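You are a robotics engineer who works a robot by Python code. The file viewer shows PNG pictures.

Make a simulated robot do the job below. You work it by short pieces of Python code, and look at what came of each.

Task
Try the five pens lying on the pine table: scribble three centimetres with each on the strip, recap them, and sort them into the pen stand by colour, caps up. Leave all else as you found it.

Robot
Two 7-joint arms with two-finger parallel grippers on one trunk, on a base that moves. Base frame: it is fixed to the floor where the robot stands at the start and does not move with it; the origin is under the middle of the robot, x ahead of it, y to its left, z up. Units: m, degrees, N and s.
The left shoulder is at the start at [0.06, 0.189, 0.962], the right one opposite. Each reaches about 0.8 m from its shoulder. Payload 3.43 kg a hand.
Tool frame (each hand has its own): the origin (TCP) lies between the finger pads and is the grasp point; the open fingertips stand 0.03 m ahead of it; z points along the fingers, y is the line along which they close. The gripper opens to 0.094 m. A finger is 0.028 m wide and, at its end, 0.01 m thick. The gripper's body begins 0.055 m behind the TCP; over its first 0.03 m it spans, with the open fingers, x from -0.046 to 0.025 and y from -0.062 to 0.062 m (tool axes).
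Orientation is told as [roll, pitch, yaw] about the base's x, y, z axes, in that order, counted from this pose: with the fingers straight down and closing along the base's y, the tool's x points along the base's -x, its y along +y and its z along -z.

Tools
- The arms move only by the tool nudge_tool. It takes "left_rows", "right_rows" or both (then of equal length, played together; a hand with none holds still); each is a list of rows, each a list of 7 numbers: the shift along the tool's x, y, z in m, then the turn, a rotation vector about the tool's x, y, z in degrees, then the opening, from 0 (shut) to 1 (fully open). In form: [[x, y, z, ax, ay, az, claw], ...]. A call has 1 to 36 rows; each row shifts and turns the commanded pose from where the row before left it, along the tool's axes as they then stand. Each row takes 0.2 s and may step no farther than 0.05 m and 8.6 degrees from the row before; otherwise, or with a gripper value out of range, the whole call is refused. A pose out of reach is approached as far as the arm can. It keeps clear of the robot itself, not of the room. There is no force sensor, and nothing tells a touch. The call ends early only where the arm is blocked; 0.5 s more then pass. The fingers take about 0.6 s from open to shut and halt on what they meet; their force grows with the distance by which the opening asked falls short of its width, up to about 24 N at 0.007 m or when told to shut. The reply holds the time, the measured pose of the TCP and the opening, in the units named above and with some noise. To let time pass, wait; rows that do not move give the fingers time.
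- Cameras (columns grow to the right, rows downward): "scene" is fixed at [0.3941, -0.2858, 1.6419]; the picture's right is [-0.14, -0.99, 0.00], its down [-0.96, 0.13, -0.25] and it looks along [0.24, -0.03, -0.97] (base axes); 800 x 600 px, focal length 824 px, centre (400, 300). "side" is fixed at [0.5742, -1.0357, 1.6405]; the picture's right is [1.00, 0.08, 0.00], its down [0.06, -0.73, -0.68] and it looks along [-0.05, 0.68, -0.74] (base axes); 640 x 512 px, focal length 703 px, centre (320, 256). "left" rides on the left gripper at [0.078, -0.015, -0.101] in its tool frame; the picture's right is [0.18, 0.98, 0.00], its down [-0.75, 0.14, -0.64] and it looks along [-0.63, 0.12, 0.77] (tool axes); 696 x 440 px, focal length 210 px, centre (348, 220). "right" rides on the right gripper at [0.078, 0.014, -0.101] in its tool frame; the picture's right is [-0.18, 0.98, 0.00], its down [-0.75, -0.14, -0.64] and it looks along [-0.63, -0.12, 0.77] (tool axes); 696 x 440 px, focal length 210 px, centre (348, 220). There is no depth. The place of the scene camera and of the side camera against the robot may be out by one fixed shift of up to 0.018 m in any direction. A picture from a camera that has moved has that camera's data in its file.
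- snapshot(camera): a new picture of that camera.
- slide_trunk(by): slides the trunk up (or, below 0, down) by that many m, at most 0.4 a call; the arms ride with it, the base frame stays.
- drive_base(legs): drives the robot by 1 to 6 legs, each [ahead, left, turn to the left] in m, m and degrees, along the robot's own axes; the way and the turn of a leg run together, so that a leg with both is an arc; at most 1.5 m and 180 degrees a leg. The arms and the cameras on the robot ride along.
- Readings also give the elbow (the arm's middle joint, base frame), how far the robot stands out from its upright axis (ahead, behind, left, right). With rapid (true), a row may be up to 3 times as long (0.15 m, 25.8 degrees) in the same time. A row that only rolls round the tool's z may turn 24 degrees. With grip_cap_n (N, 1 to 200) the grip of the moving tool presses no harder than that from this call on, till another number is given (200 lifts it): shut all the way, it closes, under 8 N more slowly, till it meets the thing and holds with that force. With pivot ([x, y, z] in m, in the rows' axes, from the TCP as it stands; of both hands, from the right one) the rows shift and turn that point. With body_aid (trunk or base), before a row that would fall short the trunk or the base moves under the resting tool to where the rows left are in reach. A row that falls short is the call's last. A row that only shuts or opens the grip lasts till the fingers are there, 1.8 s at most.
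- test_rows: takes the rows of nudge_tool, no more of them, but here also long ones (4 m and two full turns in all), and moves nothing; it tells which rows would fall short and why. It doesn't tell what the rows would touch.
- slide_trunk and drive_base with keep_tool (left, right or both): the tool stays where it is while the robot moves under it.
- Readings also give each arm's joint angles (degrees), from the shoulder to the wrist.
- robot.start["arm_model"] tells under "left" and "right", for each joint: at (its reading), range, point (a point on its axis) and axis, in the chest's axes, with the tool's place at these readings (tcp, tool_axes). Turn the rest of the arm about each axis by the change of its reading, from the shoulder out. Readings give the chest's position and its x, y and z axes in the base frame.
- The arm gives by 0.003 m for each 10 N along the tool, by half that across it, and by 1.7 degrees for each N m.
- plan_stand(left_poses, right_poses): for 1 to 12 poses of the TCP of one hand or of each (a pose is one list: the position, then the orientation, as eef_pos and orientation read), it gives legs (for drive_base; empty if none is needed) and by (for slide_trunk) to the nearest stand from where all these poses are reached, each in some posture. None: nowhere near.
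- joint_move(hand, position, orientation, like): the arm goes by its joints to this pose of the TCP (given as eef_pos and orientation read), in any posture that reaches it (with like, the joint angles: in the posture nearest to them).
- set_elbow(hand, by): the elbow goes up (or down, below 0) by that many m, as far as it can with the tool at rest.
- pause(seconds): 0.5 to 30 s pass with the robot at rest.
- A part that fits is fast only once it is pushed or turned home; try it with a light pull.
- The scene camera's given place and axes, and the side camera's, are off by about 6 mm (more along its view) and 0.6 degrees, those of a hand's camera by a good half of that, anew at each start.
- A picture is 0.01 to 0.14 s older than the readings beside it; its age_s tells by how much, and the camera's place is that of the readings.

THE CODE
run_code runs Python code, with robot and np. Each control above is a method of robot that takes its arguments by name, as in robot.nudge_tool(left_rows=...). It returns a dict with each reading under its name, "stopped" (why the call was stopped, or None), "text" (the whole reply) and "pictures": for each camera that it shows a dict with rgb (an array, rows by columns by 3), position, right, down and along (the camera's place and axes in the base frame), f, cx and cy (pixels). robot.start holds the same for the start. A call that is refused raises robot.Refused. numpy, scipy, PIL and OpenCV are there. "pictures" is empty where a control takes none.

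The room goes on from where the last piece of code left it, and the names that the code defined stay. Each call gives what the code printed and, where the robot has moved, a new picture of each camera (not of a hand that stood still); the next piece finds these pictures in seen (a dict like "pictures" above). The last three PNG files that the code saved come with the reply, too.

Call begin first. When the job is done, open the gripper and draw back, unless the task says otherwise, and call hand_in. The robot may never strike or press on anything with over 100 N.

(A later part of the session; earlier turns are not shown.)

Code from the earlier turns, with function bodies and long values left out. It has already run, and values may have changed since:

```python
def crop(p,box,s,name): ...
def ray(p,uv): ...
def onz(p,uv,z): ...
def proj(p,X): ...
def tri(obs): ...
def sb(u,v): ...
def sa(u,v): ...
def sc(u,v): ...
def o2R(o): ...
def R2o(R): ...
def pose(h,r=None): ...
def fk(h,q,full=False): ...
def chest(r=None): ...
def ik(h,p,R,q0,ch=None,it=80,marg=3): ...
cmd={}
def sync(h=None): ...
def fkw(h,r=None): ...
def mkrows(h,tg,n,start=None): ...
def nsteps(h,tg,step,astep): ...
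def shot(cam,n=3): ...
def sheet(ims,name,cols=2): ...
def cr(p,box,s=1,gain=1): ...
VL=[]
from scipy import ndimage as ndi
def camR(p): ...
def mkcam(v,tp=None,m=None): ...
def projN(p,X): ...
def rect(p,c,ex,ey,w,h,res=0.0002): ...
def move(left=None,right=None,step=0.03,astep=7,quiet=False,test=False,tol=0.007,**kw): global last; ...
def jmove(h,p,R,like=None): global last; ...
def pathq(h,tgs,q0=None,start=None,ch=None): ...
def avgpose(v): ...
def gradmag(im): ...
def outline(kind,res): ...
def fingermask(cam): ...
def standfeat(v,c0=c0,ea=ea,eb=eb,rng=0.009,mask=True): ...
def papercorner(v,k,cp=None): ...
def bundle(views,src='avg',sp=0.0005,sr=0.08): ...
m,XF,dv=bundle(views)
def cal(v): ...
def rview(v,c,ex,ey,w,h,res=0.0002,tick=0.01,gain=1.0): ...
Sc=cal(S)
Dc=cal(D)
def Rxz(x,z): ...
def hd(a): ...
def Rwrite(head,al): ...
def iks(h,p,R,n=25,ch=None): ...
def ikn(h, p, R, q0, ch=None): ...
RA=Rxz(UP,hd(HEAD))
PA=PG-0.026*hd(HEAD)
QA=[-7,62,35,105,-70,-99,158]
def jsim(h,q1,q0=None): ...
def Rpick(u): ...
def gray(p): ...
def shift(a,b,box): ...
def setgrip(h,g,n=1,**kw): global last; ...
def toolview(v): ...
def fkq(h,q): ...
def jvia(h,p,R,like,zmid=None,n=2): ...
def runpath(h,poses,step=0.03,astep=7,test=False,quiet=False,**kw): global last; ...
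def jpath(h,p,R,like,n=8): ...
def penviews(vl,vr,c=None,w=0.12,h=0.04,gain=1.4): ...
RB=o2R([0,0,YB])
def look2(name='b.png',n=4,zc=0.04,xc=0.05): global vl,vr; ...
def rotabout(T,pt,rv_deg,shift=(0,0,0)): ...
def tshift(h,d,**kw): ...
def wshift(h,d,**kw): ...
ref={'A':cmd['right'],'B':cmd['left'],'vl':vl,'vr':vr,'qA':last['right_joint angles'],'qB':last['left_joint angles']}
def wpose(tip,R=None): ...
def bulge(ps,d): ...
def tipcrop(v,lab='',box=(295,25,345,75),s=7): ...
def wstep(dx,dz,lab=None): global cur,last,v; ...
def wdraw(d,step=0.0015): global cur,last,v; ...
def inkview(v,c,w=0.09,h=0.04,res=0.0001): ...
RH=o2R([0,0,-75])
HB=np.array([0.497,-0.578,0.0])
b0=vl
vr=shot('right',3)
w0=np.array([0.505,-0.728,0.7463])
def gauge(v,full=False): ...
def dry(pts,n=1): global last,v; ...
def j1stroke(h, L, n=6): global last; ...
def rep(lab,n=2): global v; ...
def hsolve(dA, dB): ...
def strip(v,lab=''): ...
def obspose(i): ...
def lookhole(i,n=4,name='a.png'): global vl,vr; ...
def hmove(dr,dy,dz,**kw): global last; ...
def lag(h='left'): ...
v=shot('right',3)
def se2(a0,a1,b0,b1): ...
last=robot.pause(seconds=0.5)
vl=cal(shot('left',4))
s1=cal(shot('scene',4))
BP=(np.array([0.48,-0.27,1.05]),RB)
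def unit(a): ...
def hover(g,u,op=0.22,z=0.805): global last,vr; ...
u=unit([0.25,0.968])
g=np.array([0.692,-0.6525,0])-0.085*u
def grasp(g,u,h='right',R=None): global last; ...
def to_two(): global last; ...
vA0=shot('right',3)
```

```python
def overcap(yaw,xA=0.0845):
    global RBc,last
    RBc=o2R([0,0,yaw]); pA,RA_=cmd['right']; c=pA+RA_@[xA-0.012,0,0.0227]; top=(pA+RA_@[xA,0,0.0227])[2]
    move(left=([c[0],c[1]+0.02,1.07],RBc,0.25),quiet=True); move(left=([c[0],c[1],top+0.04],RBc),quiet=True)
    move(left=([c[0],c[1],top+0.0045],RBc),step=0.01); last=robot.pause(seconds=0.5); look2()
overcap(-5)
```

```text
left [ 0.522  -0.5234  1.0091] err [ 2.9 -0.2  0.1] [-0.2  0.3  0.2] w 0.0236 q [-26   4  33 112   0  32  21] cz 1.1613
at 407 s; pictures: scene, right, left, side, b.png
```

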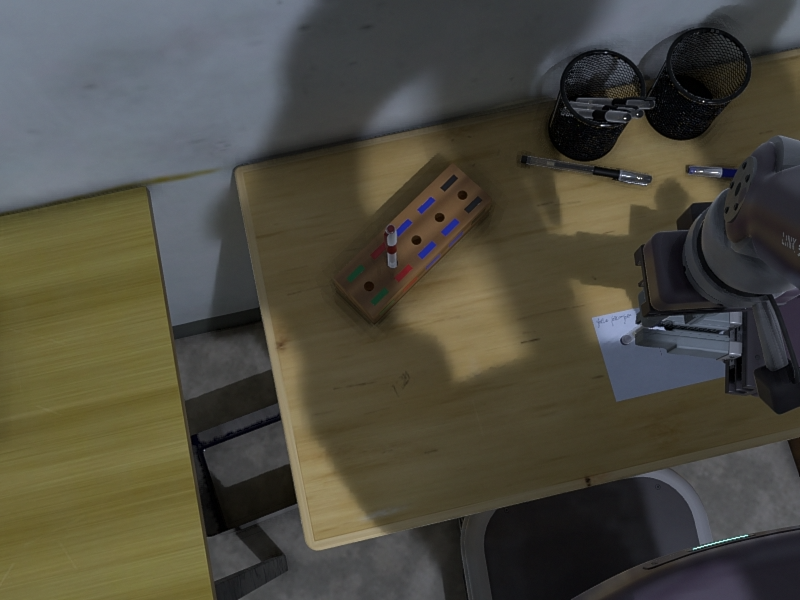

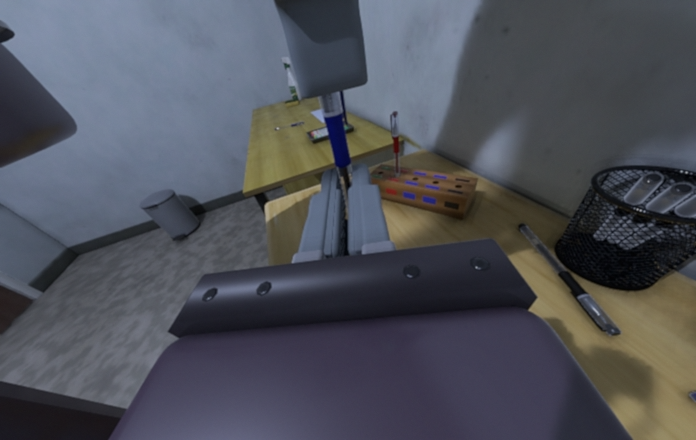

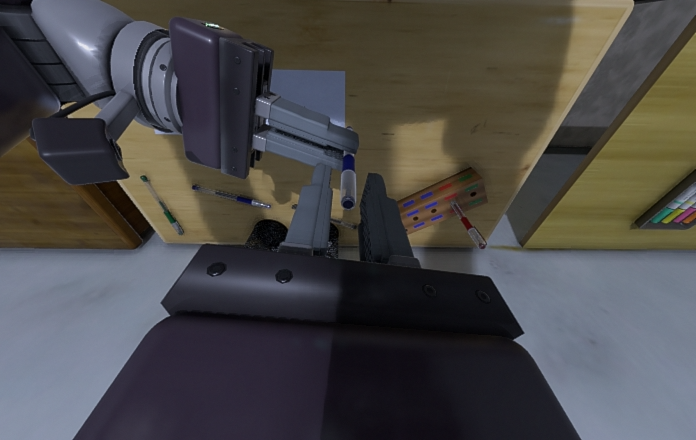

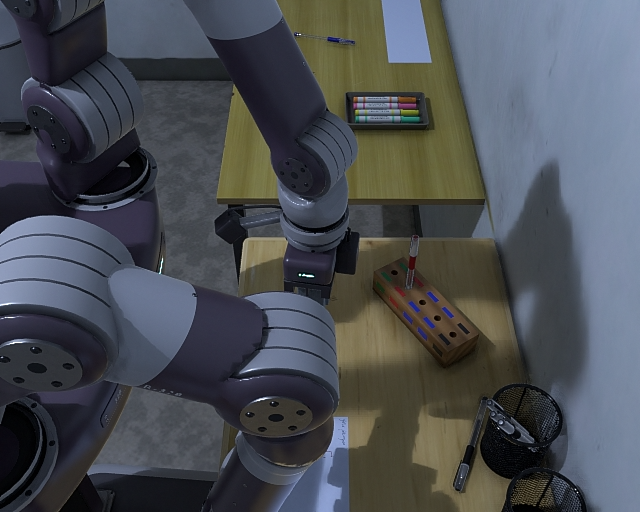

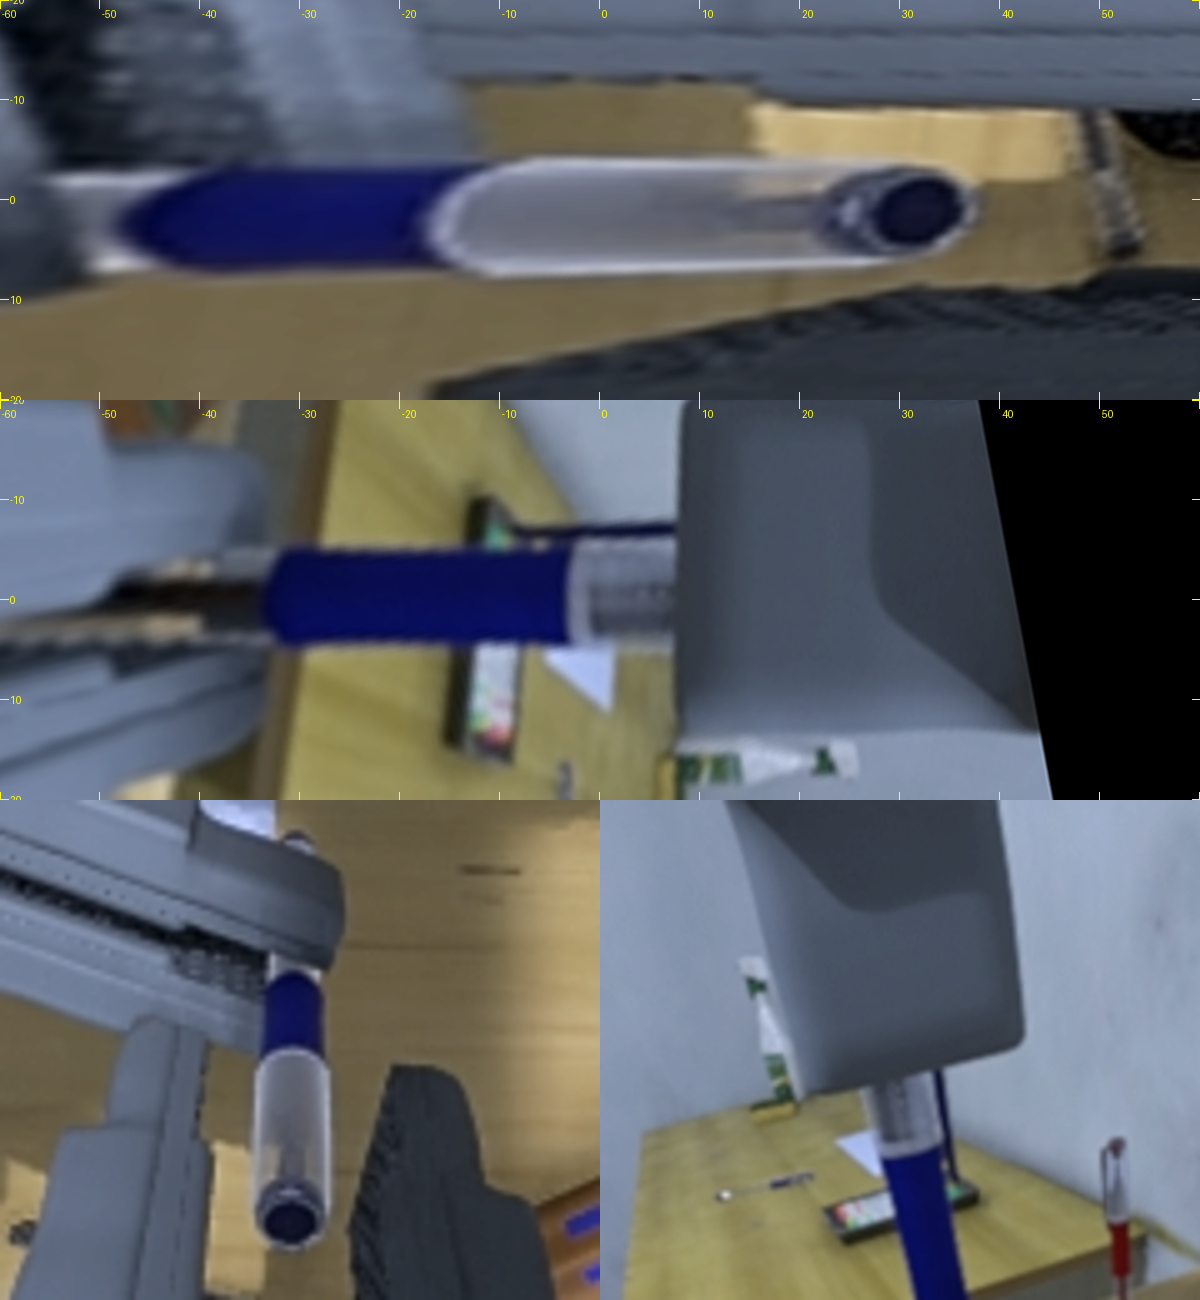

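```python
def straighten(deg,dx,dy):
    global last
    pA,RA_=cmd['right']; T=rotabout(cmd['right'],pA+RA_@[0.072,0,0.023],deg*RA_[:,1])
    pB,R=cmd['left']; move(right=T,left=(pB+R@[dx/1000,dy/1000,0],R),quiet=True); last=robot.pause(seconds=0.5)
def uncap():
    global ref,last
    setgrip('left',0.16); w=setgrip('left',0.0,2); last=robot.pause(seconds=0.5); print('cap width',w)
    ref={'A':cmd['right'],'B':cmd['left'],'vl':shot('left',3),'vr':shot('right',3),'qA':last['right_joint angles']}
    ims=[strip(ref['vr'],'gripped')]
    for dz in [0.004,0.008,0.012]:
        move(left=(ref['B'][0]+[0,0,dz],ref['B'][1]),step=0.002,quiet=True); last=robot.pause(seconds=0.5)
        ims.append(strip(shot('right',2),str(dz))); print(dz,round(lag(),1),round(lag('right'),1),last['left_grip_width'],last['right_grip_width'])
    sheet(ims,'a.png',2)
    move(left=(ref['B'][0]+[0,0,0.036],ref['B'][1]),step=0.005); last=robot.pause(seconds=0.5)
    look2(zc=0.06); ref['vl_up']=vl; ref['vr_up']=vr
straighten(-0.9,2.0,0.5); uncap()
```

```text
cap width 0.0098
0.004 1.9 0.5 0.0097 0.0078
0.008 0.9 0.5 0.0097 0.0078
0.012 0.8 0.5 0.0097 0.0078
left [ 0.5168 -0.5209  1.0456] err [-0.4  1.6  0.6] [-0.1 -0.2  0.2] w 0.0097 q [-26  -1  30 114   0  38  21] cz 1.1613
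at 416 s; pictures: scene, right, left, side, a.png, b.png
```

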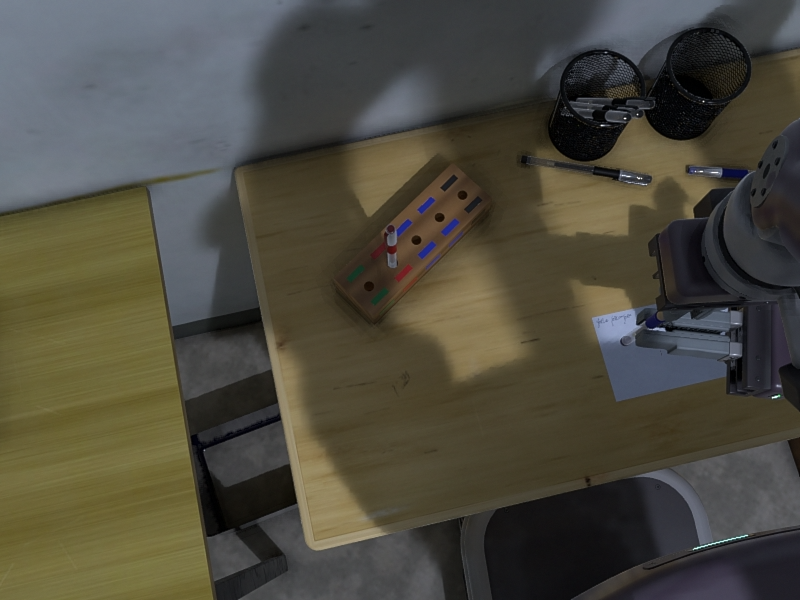

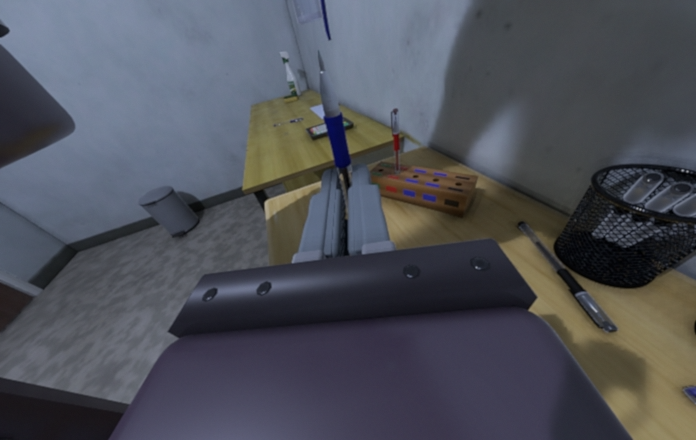

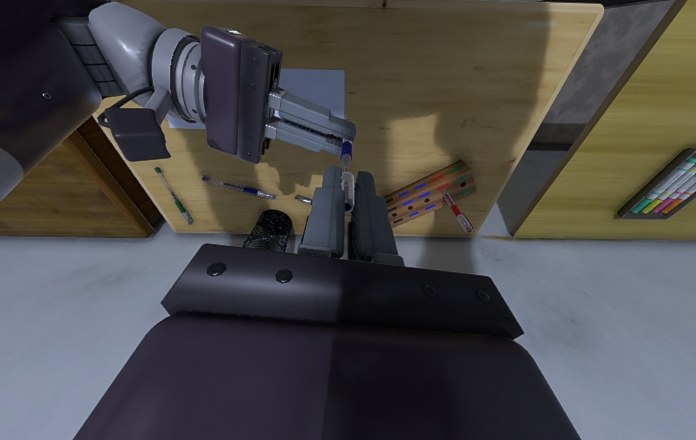

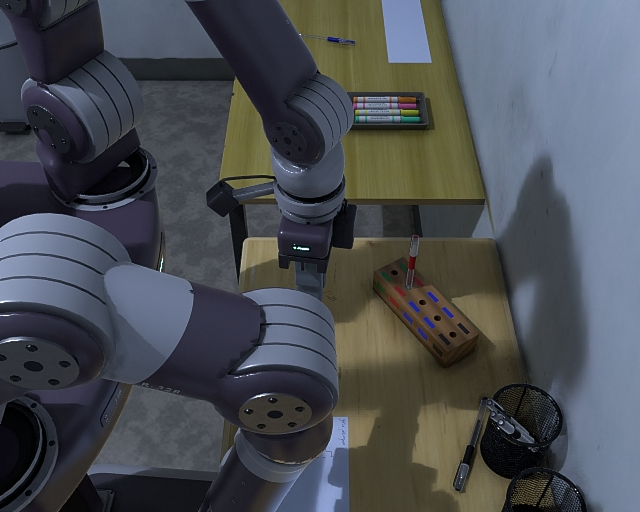

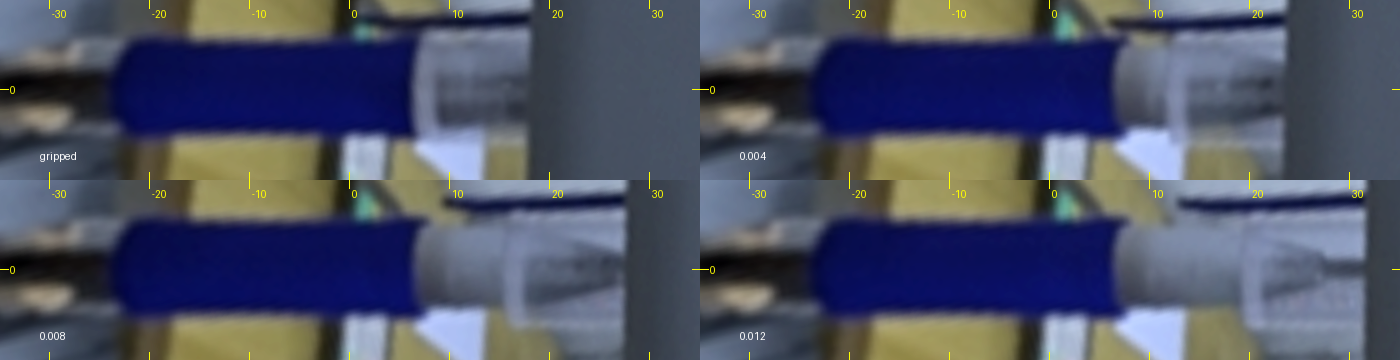

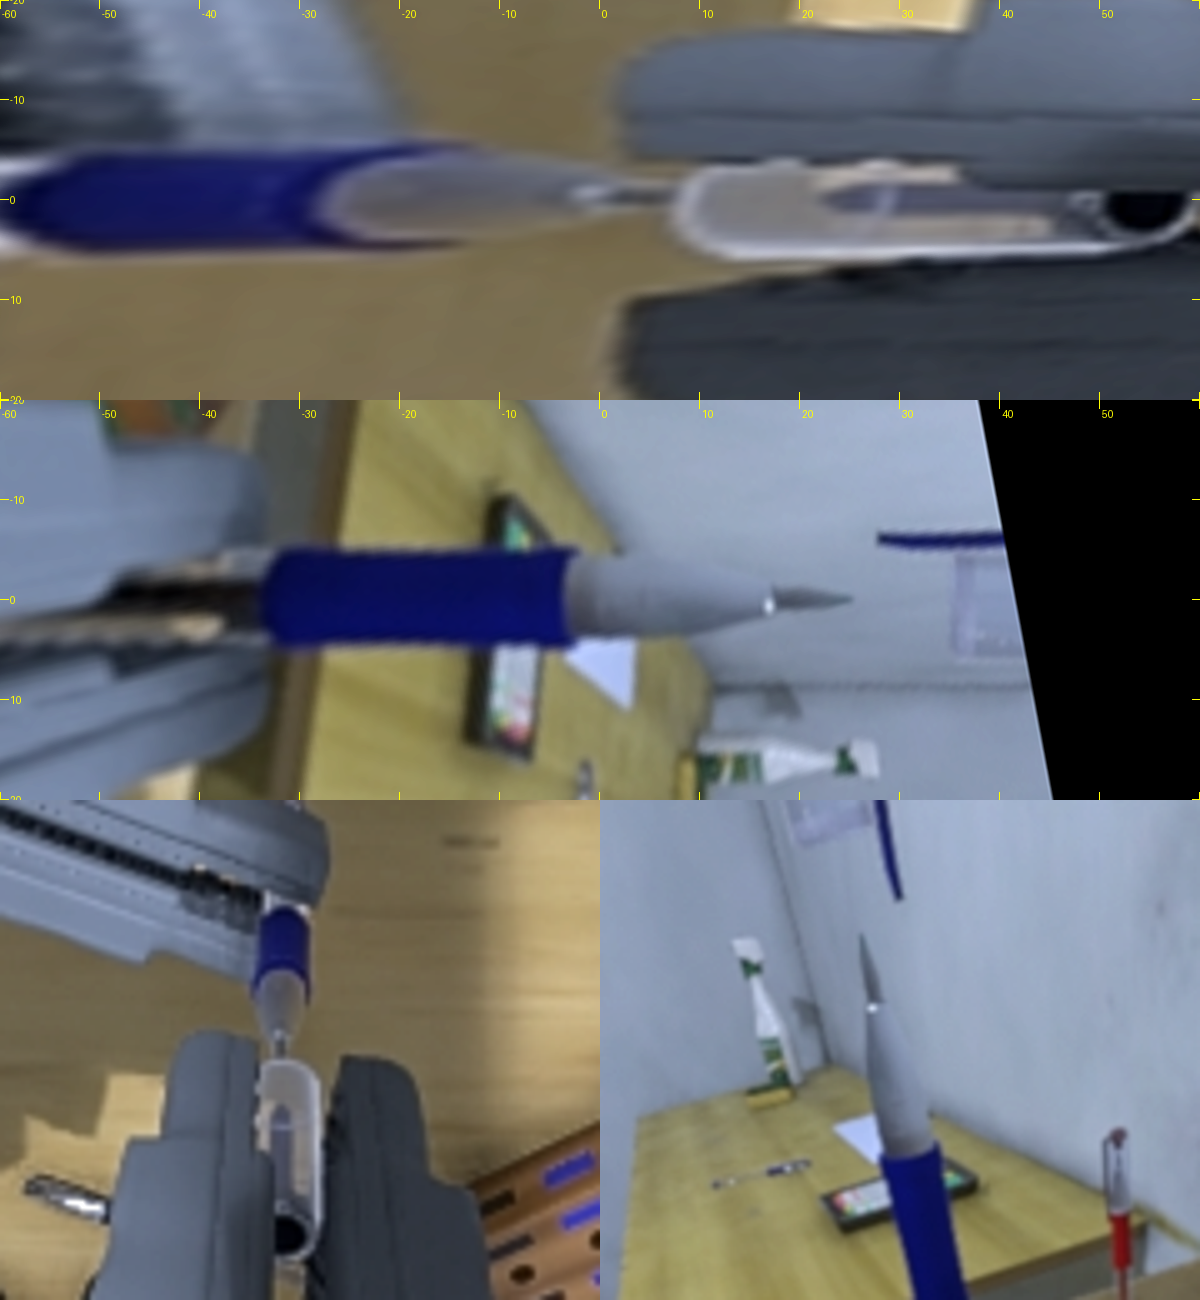

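```python
SD=unit([0.07,-0.998])
def to_write(lane):
    global last,w0,HB,b0
    move(left=(ref['B'][0]+[0,0,0.055],ref['B'][1]),step=0.01,quiet=True); move(left=([0.51,-0.38,1.06],RH),quiet=True)
    T=wpose([0.52,-0.60,0.846]); runpath('right',bulge(jpath('right',T[0],T[1],[-4,29,54,100,-84,-60,-4]),[0.03,0,0]))
    w0=np.array([lane,-0.725,0.7463]); move(right=wpose(w0+[0,0,0.025]))
    HB=np.array([min(lane-0.014,0.546),-0.542,0])
    move(left=([0.52,-0.48,0.95],RH),quiet=True); move(left=(HB+[0,0,0.85],RH),quiet=True); es=[]
    for z in (0.806,0.802,0.799):
        move(left=(HB+[0,0,z],RH),step=0.015,quiet=True); last=robot.pause(seconds=0.5); es.append(lag())
    l0=np.mean(es); b0=shot('left',2)
    for z in np.arange(0.797,0.786,-0.001):
        move(left=(HB+[0,0,z],RH),quiet=True); last=robot.pause(seconds=0.5); print('%.3f %.1f'%(z,lag()-l0),end='; ')
        if lag()-l0>2.3: break
    print('q',last['left_joint angles'],'cap',shift(b0,shot('left',2),(341,176,356,212)).round(2))
def gauge_at(p,step=0.002,n=1):
    global last,v
    move(right=wpose(p),step=step,quiet=True); last=robot.pause(seconds=0.5); v=shot('right',n); return gauge(v)[0]
def probe():
    global OFF,G0,OFFS
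    move(right=wpose(w0+SD*0.036+[0,0,0.008]),step=0.01,quiet=True); OFFS=[]
    for s in (0.036,0.030,0.024,0.018,0.012,0.006,0.0):
        g=gauge_at(w0+SD*s+[0,0,0.002]); OFFS.append((s,g-2.0,lag('right')))
    OFFS=np.array(OFFS); print(OFFS.T.round(3)); OFF=OFFS[:,1].mean(); dl=(OFFS[:,1]-OFFS[:,2]).mean()
    gs=[]
    for h in np.arange(1.5-OFF,-2.0-OFF,-0.5):
        g=gauge_at(w0+[0,0,h/1000],n=2); gs.append(g); print('h %.1f g %.2f excess %.2f lag %.1f'%(h,g,g-h-OFF,lag('right')))
        if g-h-OFF>1.0 and len(gs)>1 and abs(gs[-2]-g)<0.2: break
    G0=np.mean(gs[-2:]); print('OFF',OFF,'G0',G0)
to_write(0.506); probe()
```

```text
right [ 0.5207 -0.5803  0.9223] err [ 0.5  1.3 -0.5] [-0.   0.   0.1] w 0.0078 q [ -2  12  78  80 -94 -60  11] cz 1.164
right [ 0.5071 -0.7063  0.8496] err [0.9 0.3 1.5] [0.1 0.1 0.1] w 0.0078 q [  24   32   76   67 -117  -62    5] cz 1.1629
0.797 1.0; 0.796 0.7; 0.795 0.5; 0.794 0.2; 0.793 1.5; 0.792 2.3; q [-31.5, 27.8, 53.2, 95.6, 1.4, 3.5, -44.8] cap [0.   0.02]
[[0.036 0.03  0.024 0.018 0.012 0.006 0.   ]
 [1.754 1.66  2.157 1.978 2.631 2.053 2.58 ]
 [0.743 0.708 0.865 1.008 1.53  0.769 1.756]]
h -0.6 g 1.26 excess -0.24 lag 1.0
h -1.1 g 0.56 excess -0.44 lag 0.8
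h -1.6 g 0.55 excess 0.05 lag 1.3
h -2.1 g 0.30 excess 0.30 lag 1.4
h -2.6 g 0.23 excess 0.73 lag 1.6
h -3.1 g 0.21 excess 1.21 lag 2.0
OFF 2.116006355848188 G0 0.22155573581455157
at 458 s; pictures: scene, right, left, side
```

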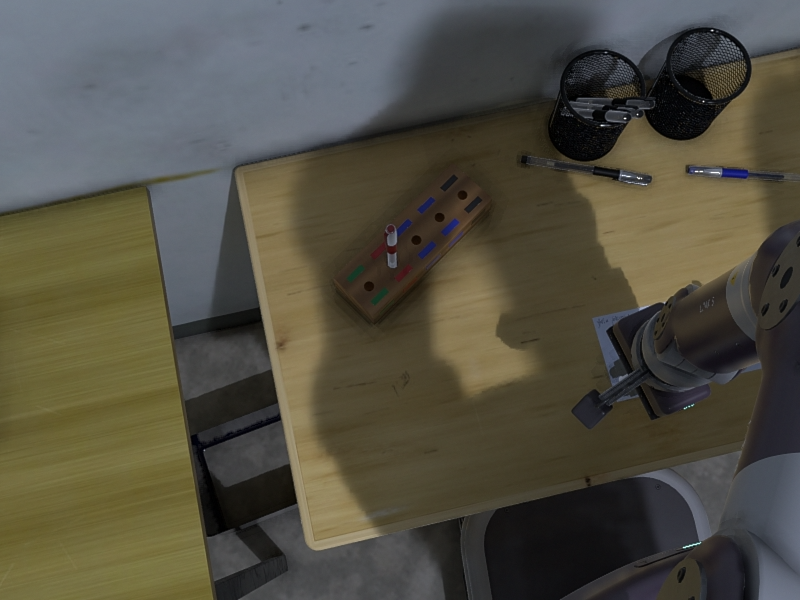

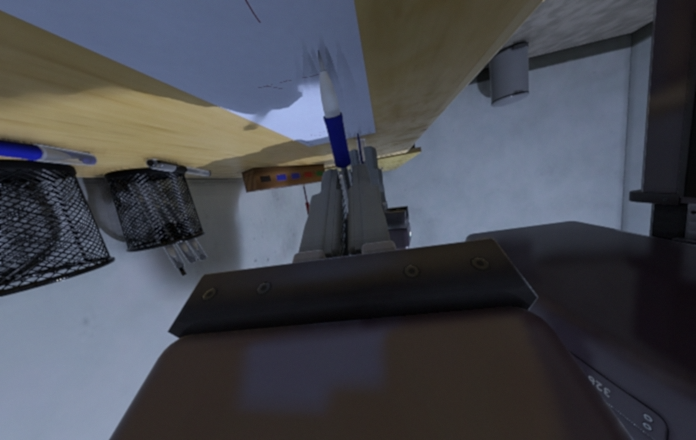

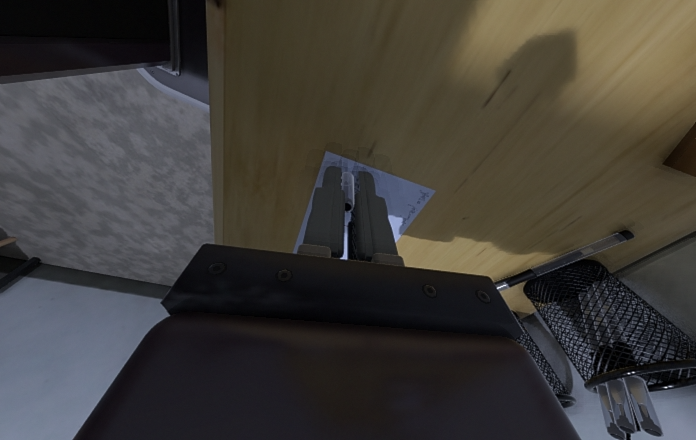

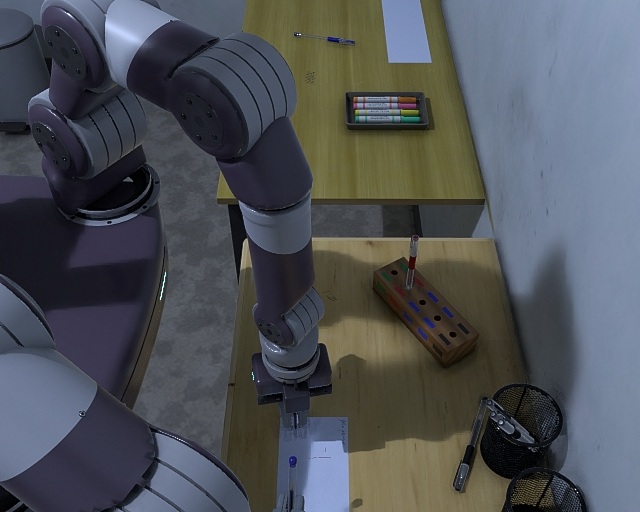

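```python
def paperpos(x):
    q=mkcam(x,(np.zeros(3)+cmd['left'][0],cmd['left'][1])); out=[]
    for k in ('p0','p1'):
        uv=papercorner(q,k,np.array([*XF[k][:2],0.7435]))
        out.append(np.full(2,np.nan) if uv is None else onz(q,uv,0.7435)[:2])
    return np.array(out)
def draw(s0,s1,pen=0.75,nseg=3,dx=0.0):
    global last,v
    k=np.polyfit(OFFS[:,0],OFFS[:,1],1); off=lambda s:0.6*np.polyval(k,s)+0.4*OFF
    pt=lambda s:w0+SD*s+[dx,0,(G0-off(s)-pen)/1000]
    move(right=wpose(pt(s0)),step=0.001,quiet=True); robot.pause(seconds=0.5); pp=paperpos(shot('left',2))
    for s in np.linspace(s0,s1,nseg+1)[1:]:
        g=gauge_at(pt(s),step=0.0015); print('s %.1f g %.2f lag %.1f paper moved'%(s*1000,g,lag('right')),((paperpos(shot('left',2))-pp)*1000).round(1).tolist())
def seeink(side=0.022,name='a.png'):
    global last,v
    wshift('right',[0,0,0.008],step=0.004,quiet=True)
    move(right=wpose(w0+SD*0.058+[side,0,0.008]),step=0.02,quiet=True); last=robot.pause(seconds=0.5); v=shot('right',4)
    inkview(v,[*(w0+SD*0.02)[:2],0.7461],w=0.07,h=0.07).save(name)
wshift('left',[0,0,-0.001],quiet=True)
draw(0,0.037); seeink()
```

```text
s 12.3 g 0.15 lag 1.8 paper moved [[7.1, -11.2], [7.0, -7.7]]
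s 24.7 g 0.68 lag 2.1 paper moved [[nan, nan], [7.4, -8.9]]
s 37.0 g 0.21 lag 1.9 paper moved [[nan, nan], [5.0, -8.9]]
at 469 s; pictures: scene, right, side, a.png
```

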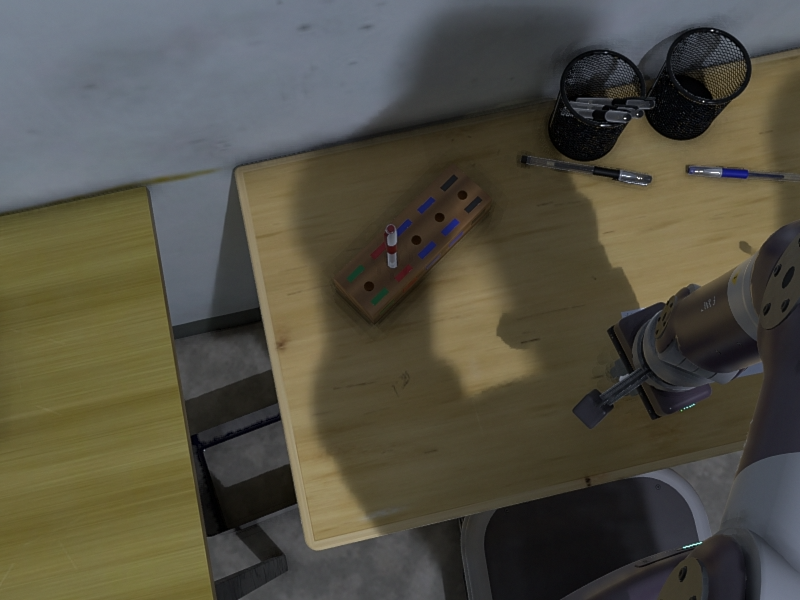

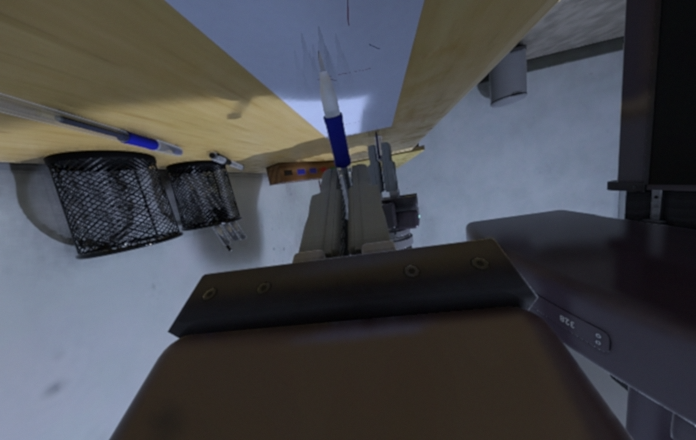

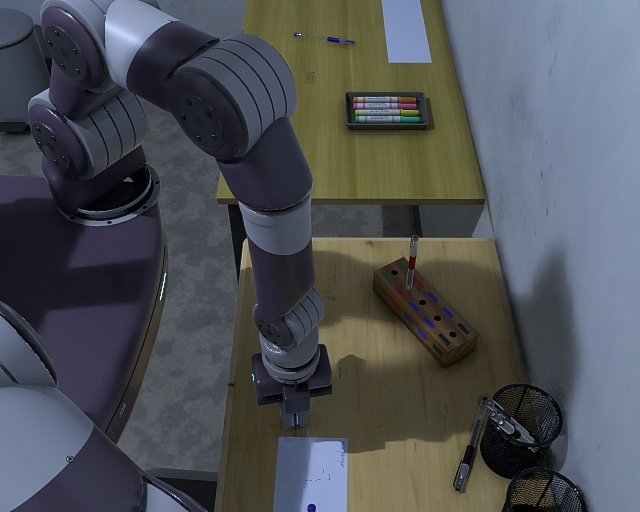

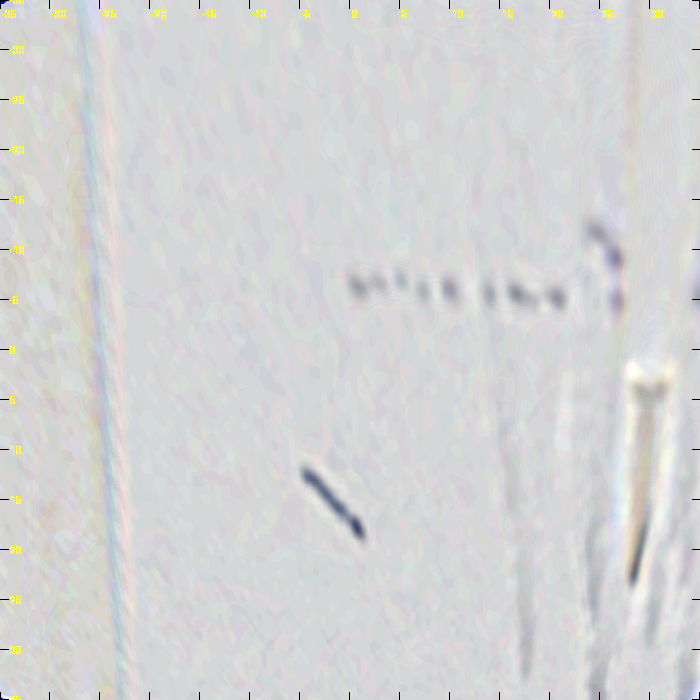

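```python
wshift('left',[0,0,0.03],step=0.01,quiet=True)
move(left=([0.53,-0.56,0.88],o2R([0,0,0]))); last=robot.pause(seconds=0.5)
def paperpose(x,guess):
    q=cal(x); out=[]
    for c in guess:
        k='p0' if c[0]>np.mean([g[0] for g in guess]) else 'p1'
        uv=papercorner(q,k,np.array([*c,0.7461])); out.append(np.full(2,np.nan) if uv is None else onz(q,uv,0.7461)[:2])
    return np.array(out)
pp=paperpose(shot('left',2),[(0.566,-0.556),(0.47,-0.56)]); print(pp)
w0=np.array([0.506,-0.772,0.7463])
move(right=wpose(w0+[0,0,0.004]),step=0.01,quiet=True)
o=[gauge_at(w0+SD*s+[0,0,0.001],step=0.01)-1 for s in (0.04,0.03,0.02,0.01,0.0)]; print(np.round(o,2)); OFF=np.mean(o)
print('start',gauge_at(w0+[0,0,(G0-OFF-0.6)/1000]),lag('right'))
print('end',gauge_at(w0+SD*0.041+[0,0,(G0-OFF-0.6)/1000],step=0.014),lag('right'))
print(((paperpose(shot('left',2),pp)-pp)*1000).round(1))
seeink()
```

```text
left [ 0.5309 -0.5575  0.8802] err [0.9 2.5 0.2] [-0.1  0.1  0.1] w 0.0102 q [-31  20  43  99   0  18  31] cz 1.1415
[[    nan     nan]
 [ 0.4732 -0.5601]]
[1.29 1.66 1.83 0.99 2.03]
start 0.571245470722297 1.399577200352553
end 0.2528461532453097 0.8339806538510963
[[nan nan]
 [nan nan]]
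at 485 s; pictures: scene, right, left, side, a.png
```

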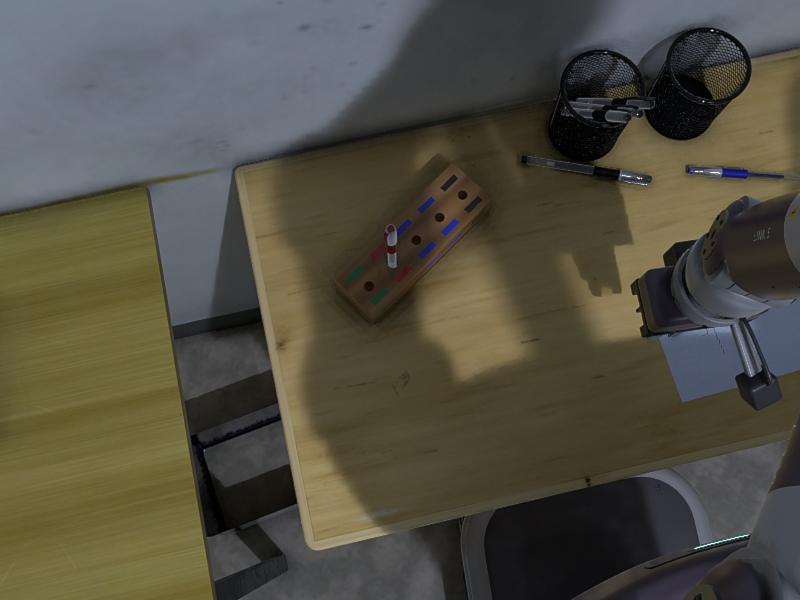

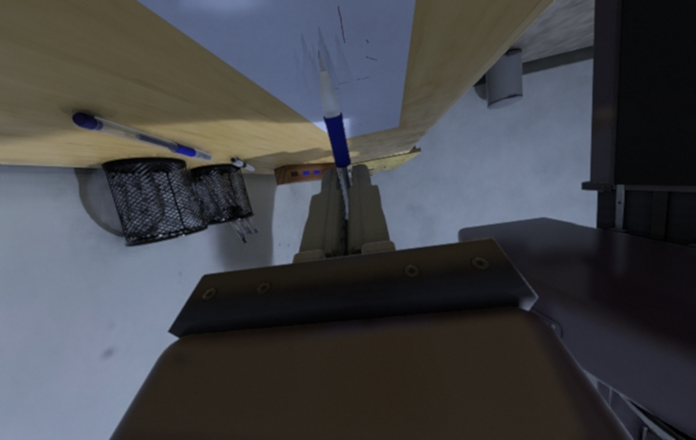

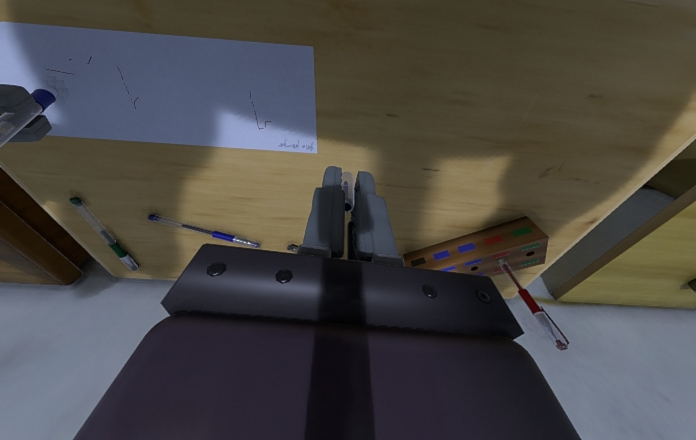

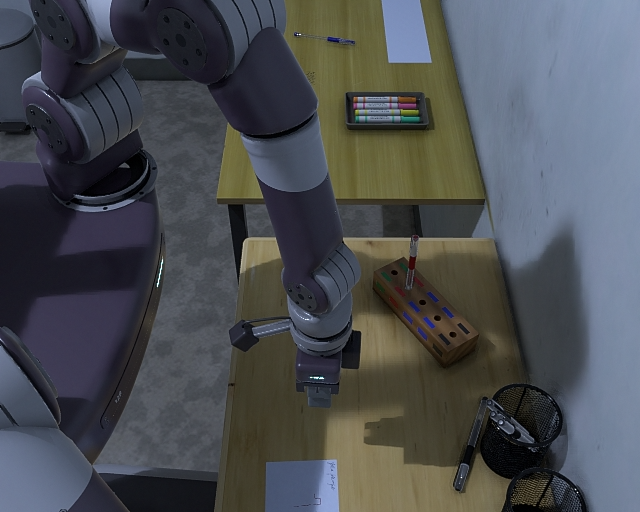

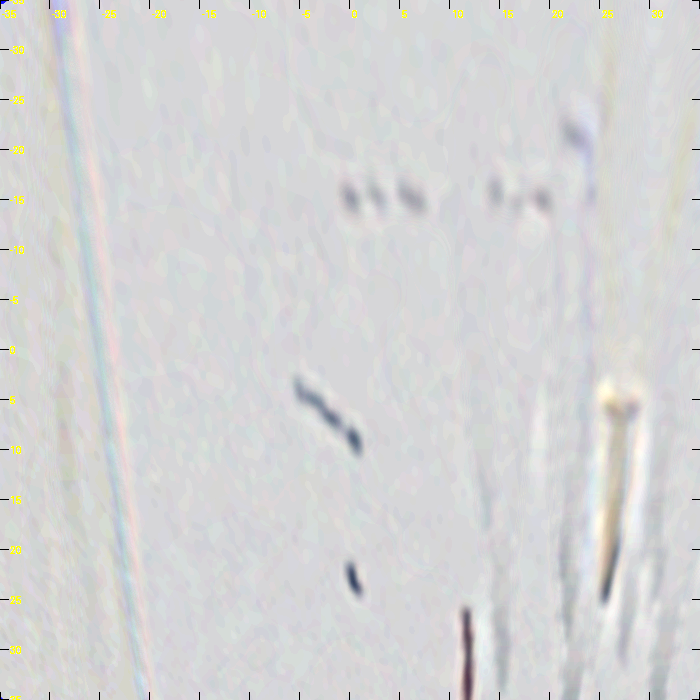

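```python
def paperfit(x,zp=0.7461):
    # the strip's left corners from a picture that shows its left end
    q=cal(x); res=0.0004; im,X=rect(q,[0.52,-0.62,zp],[1,0,0],[0,1,0],0.2,0.3,res); a=im.astype(float)
    m=((a[...,2]-a[...,0])/(a.sum(2)+1)>0.085)&(a.sum(2)>150); m=ndi.binary_opening(m,iterations=4); lab,n=ndi.label(m); m=lab==np.argmax(np.bincount(lab.ravel())[1:])+1
    yy,xx=np.nonzero(m); return np.array([X[yy[i],xx[i],:2] for i in (np.argmax(xx+yy),np.argmax(yy-xx))])
pp=paperfit(shot('left',2)); print(pp)
w0=np.array([0.494,-0.790,0.7463])
move(right=wpose(w0+[0,0,0.004]),step=0.01,quiet=True)
o=[gauge_at(w0+SD*s+[0,0,0.001],step=0.01)-1 for s in (0,0.009,0.018,0.027,0.036)]; print(np.round(o,2)); OFF=np.mean(o)
for s in (0.036,0.030,0.024,0.018):
    print(s,gauge_at(w0+SD*s+[0,0,(G0-OFF-0.7)/1000],step=0.0015),lag('right'),((paperfit(shot('left',2))-pp)*1000).round(1).tolist())
tipcrop(v,box=(290,0,360,70),s=8).save('a.png')
```

```text
[[ 0.5534 -0.591 ]
 [ 0.4618 -0.6014]]
[2.38 1.63 1.92 1.34 1.42]
0.036 0.22560379784225448 1.2749410935823935 [[0.0, -0.4], [0.0, 0.0]]
0.03 0.3540753933844566 1.2566006875527336 [[0.4, 0.0], [0.4, 0.4]]
0.024 0.23273575148315112 1.372100667970555 [[0.4, 0.0], [0.4, 0.8]]
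0.018 0.13112501397691662 1.0863021729043965 [[0.8, 0.4], [0.8, 1.2]]
at 499 s; pictures: scene, right, side, a.png
```

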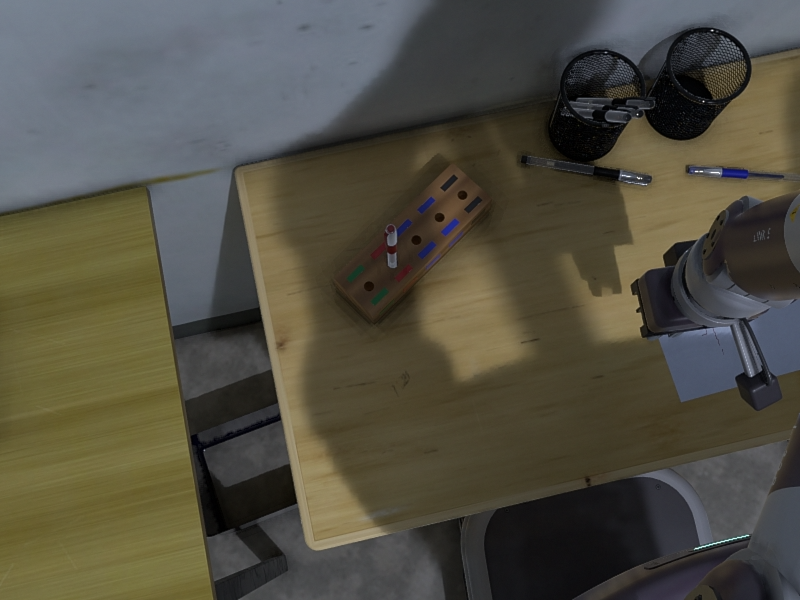

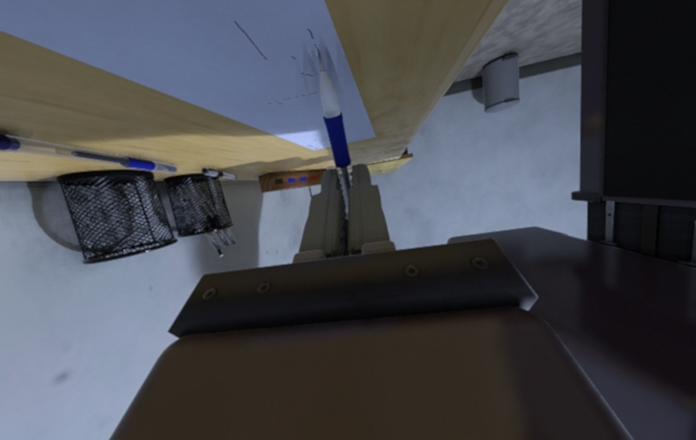

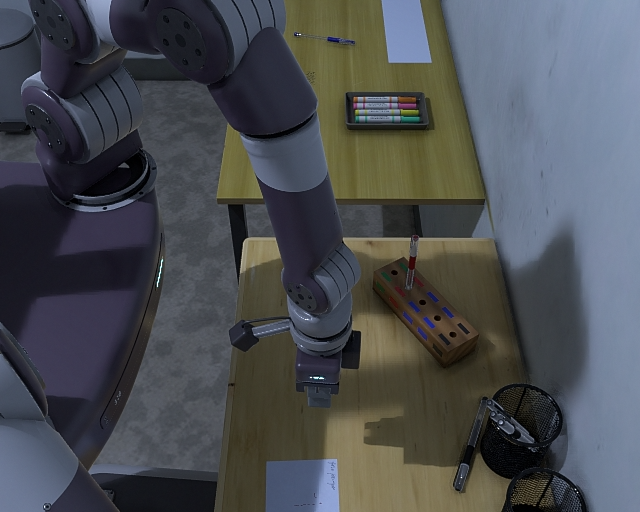

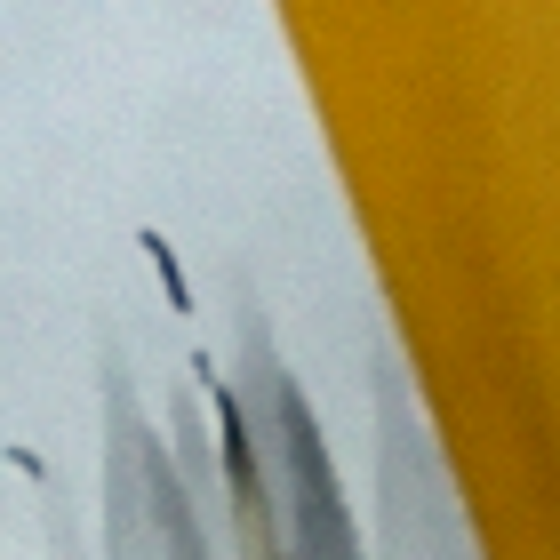

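```python
ims=[]
for s in (0.018,0.007,-0.004,-0.016):
    print(s,gauge_at(w0+SD*s+[0,0,(G0-OFF-1.25)/1000],step=0.0015),lag('right'),((paperfit(shot('left',2))-pp)*1000).round(1).tolist(),last['right_grip_width'])
w0=w0+SD*-0.008; seeink()
```

```text
0.018 0.1579630368200639 1.4824263622152944 [[0.8, 0.8], [0.8, 1.2]] 0.0078
0.007 -0.5725859872411875 0.8418996340462392 [[0.8, 0.0], [0.4, 0.8]] 0.0078
-0.004 -0.41327250103523455 1.2289814271674304 [[0.4, -0.4], [0.4, 0.8]] 0.0078
-0.016 -0.959960298289573 0.8246540451606332 [[0.8, 0.8], [0.8, 1.2]] 0.0078
at 509 s; pictures: scene, right, side, a.png
```

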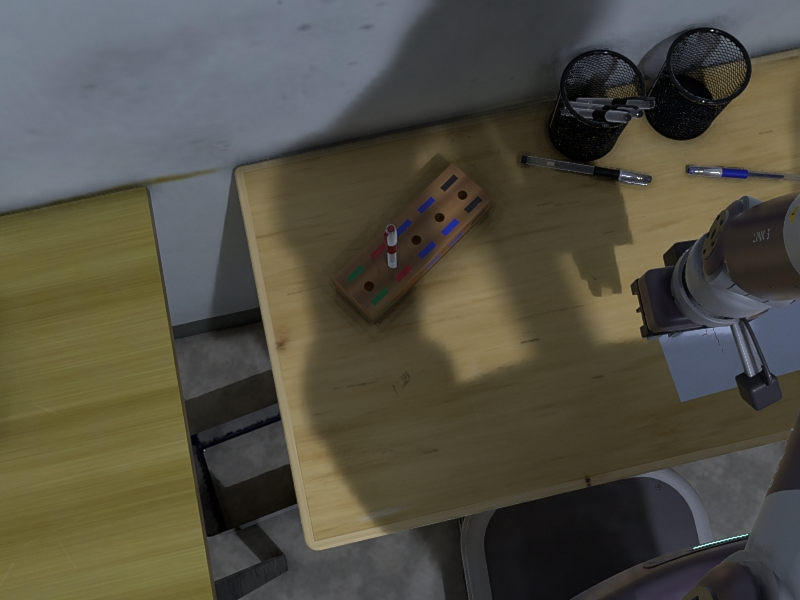

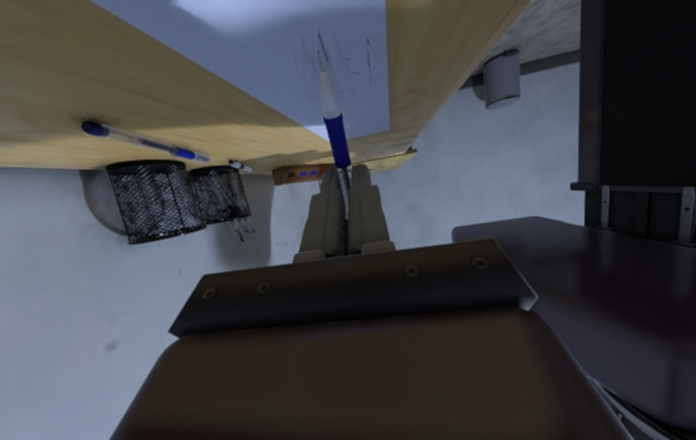

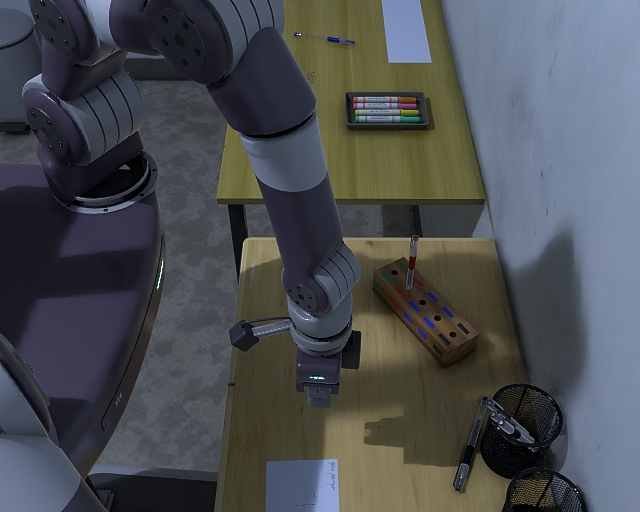

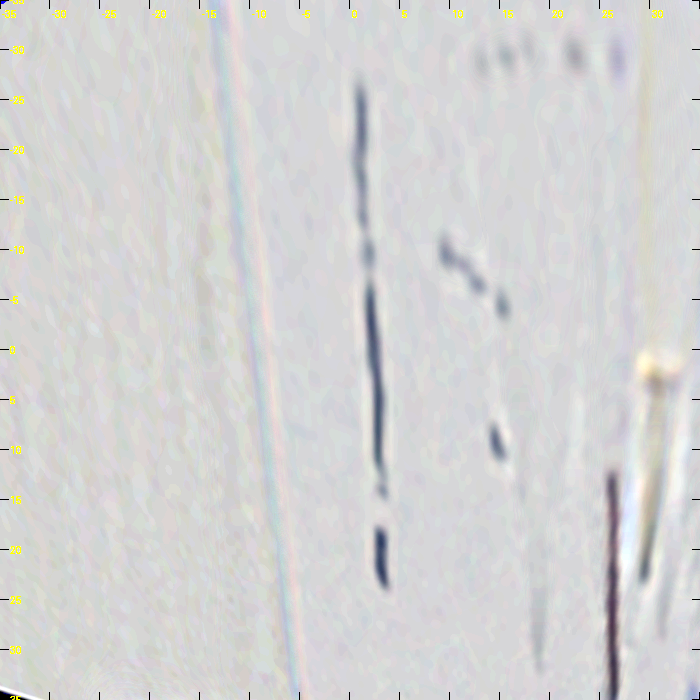

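```python
def back_to_cap(pre=0.0):
    global last
    move(left=([0.51,-0.40,1.06],ref['B'][1]),quiet=True)
    move(right=wpose([0.51,-0.70,0.83]),quiet=True); move(right=wpose([0.52,-0.60,0.846]),quiet=True)
    T=rotabout(ref['A'],ref['A'][0]+ref['A'][1]@[0.003,0,0.0225],-pre*ref['A'][1][:,1])
    runpath('right',bulge(jpath('right',T[0],T[1],ref['qA']),[0.03,0,0]))
    move(left=(ref['B'][0]+[0,0,0.055],ref['B'][1]),quiet=True); move(left=(ref['B'][0]+[0,0,0.038],ref['B'][1]),step=0.005); last=robot.pause(seconds=0.5)
    look2(zc=0.075)
back_to_cap(1.8)
```

```text
right [ 0.5139 -0.5476  0.9204] err [ 0.9 -1.3 -0.7] [0.1 0.2 0.3] w 0.0078 q [ -6  51  51  97 -69 -94 162] cz 1.1675
left [ 0.5196 -0.5205  1.0468] err [ 2.4  2.  -0.2] [-0.2  0.1  0.3] w 0.0102 q [-26   1  29 114   0  36  21] cz 1.1707
at 525 s; pictures: scene, right, left, side, b.png
```

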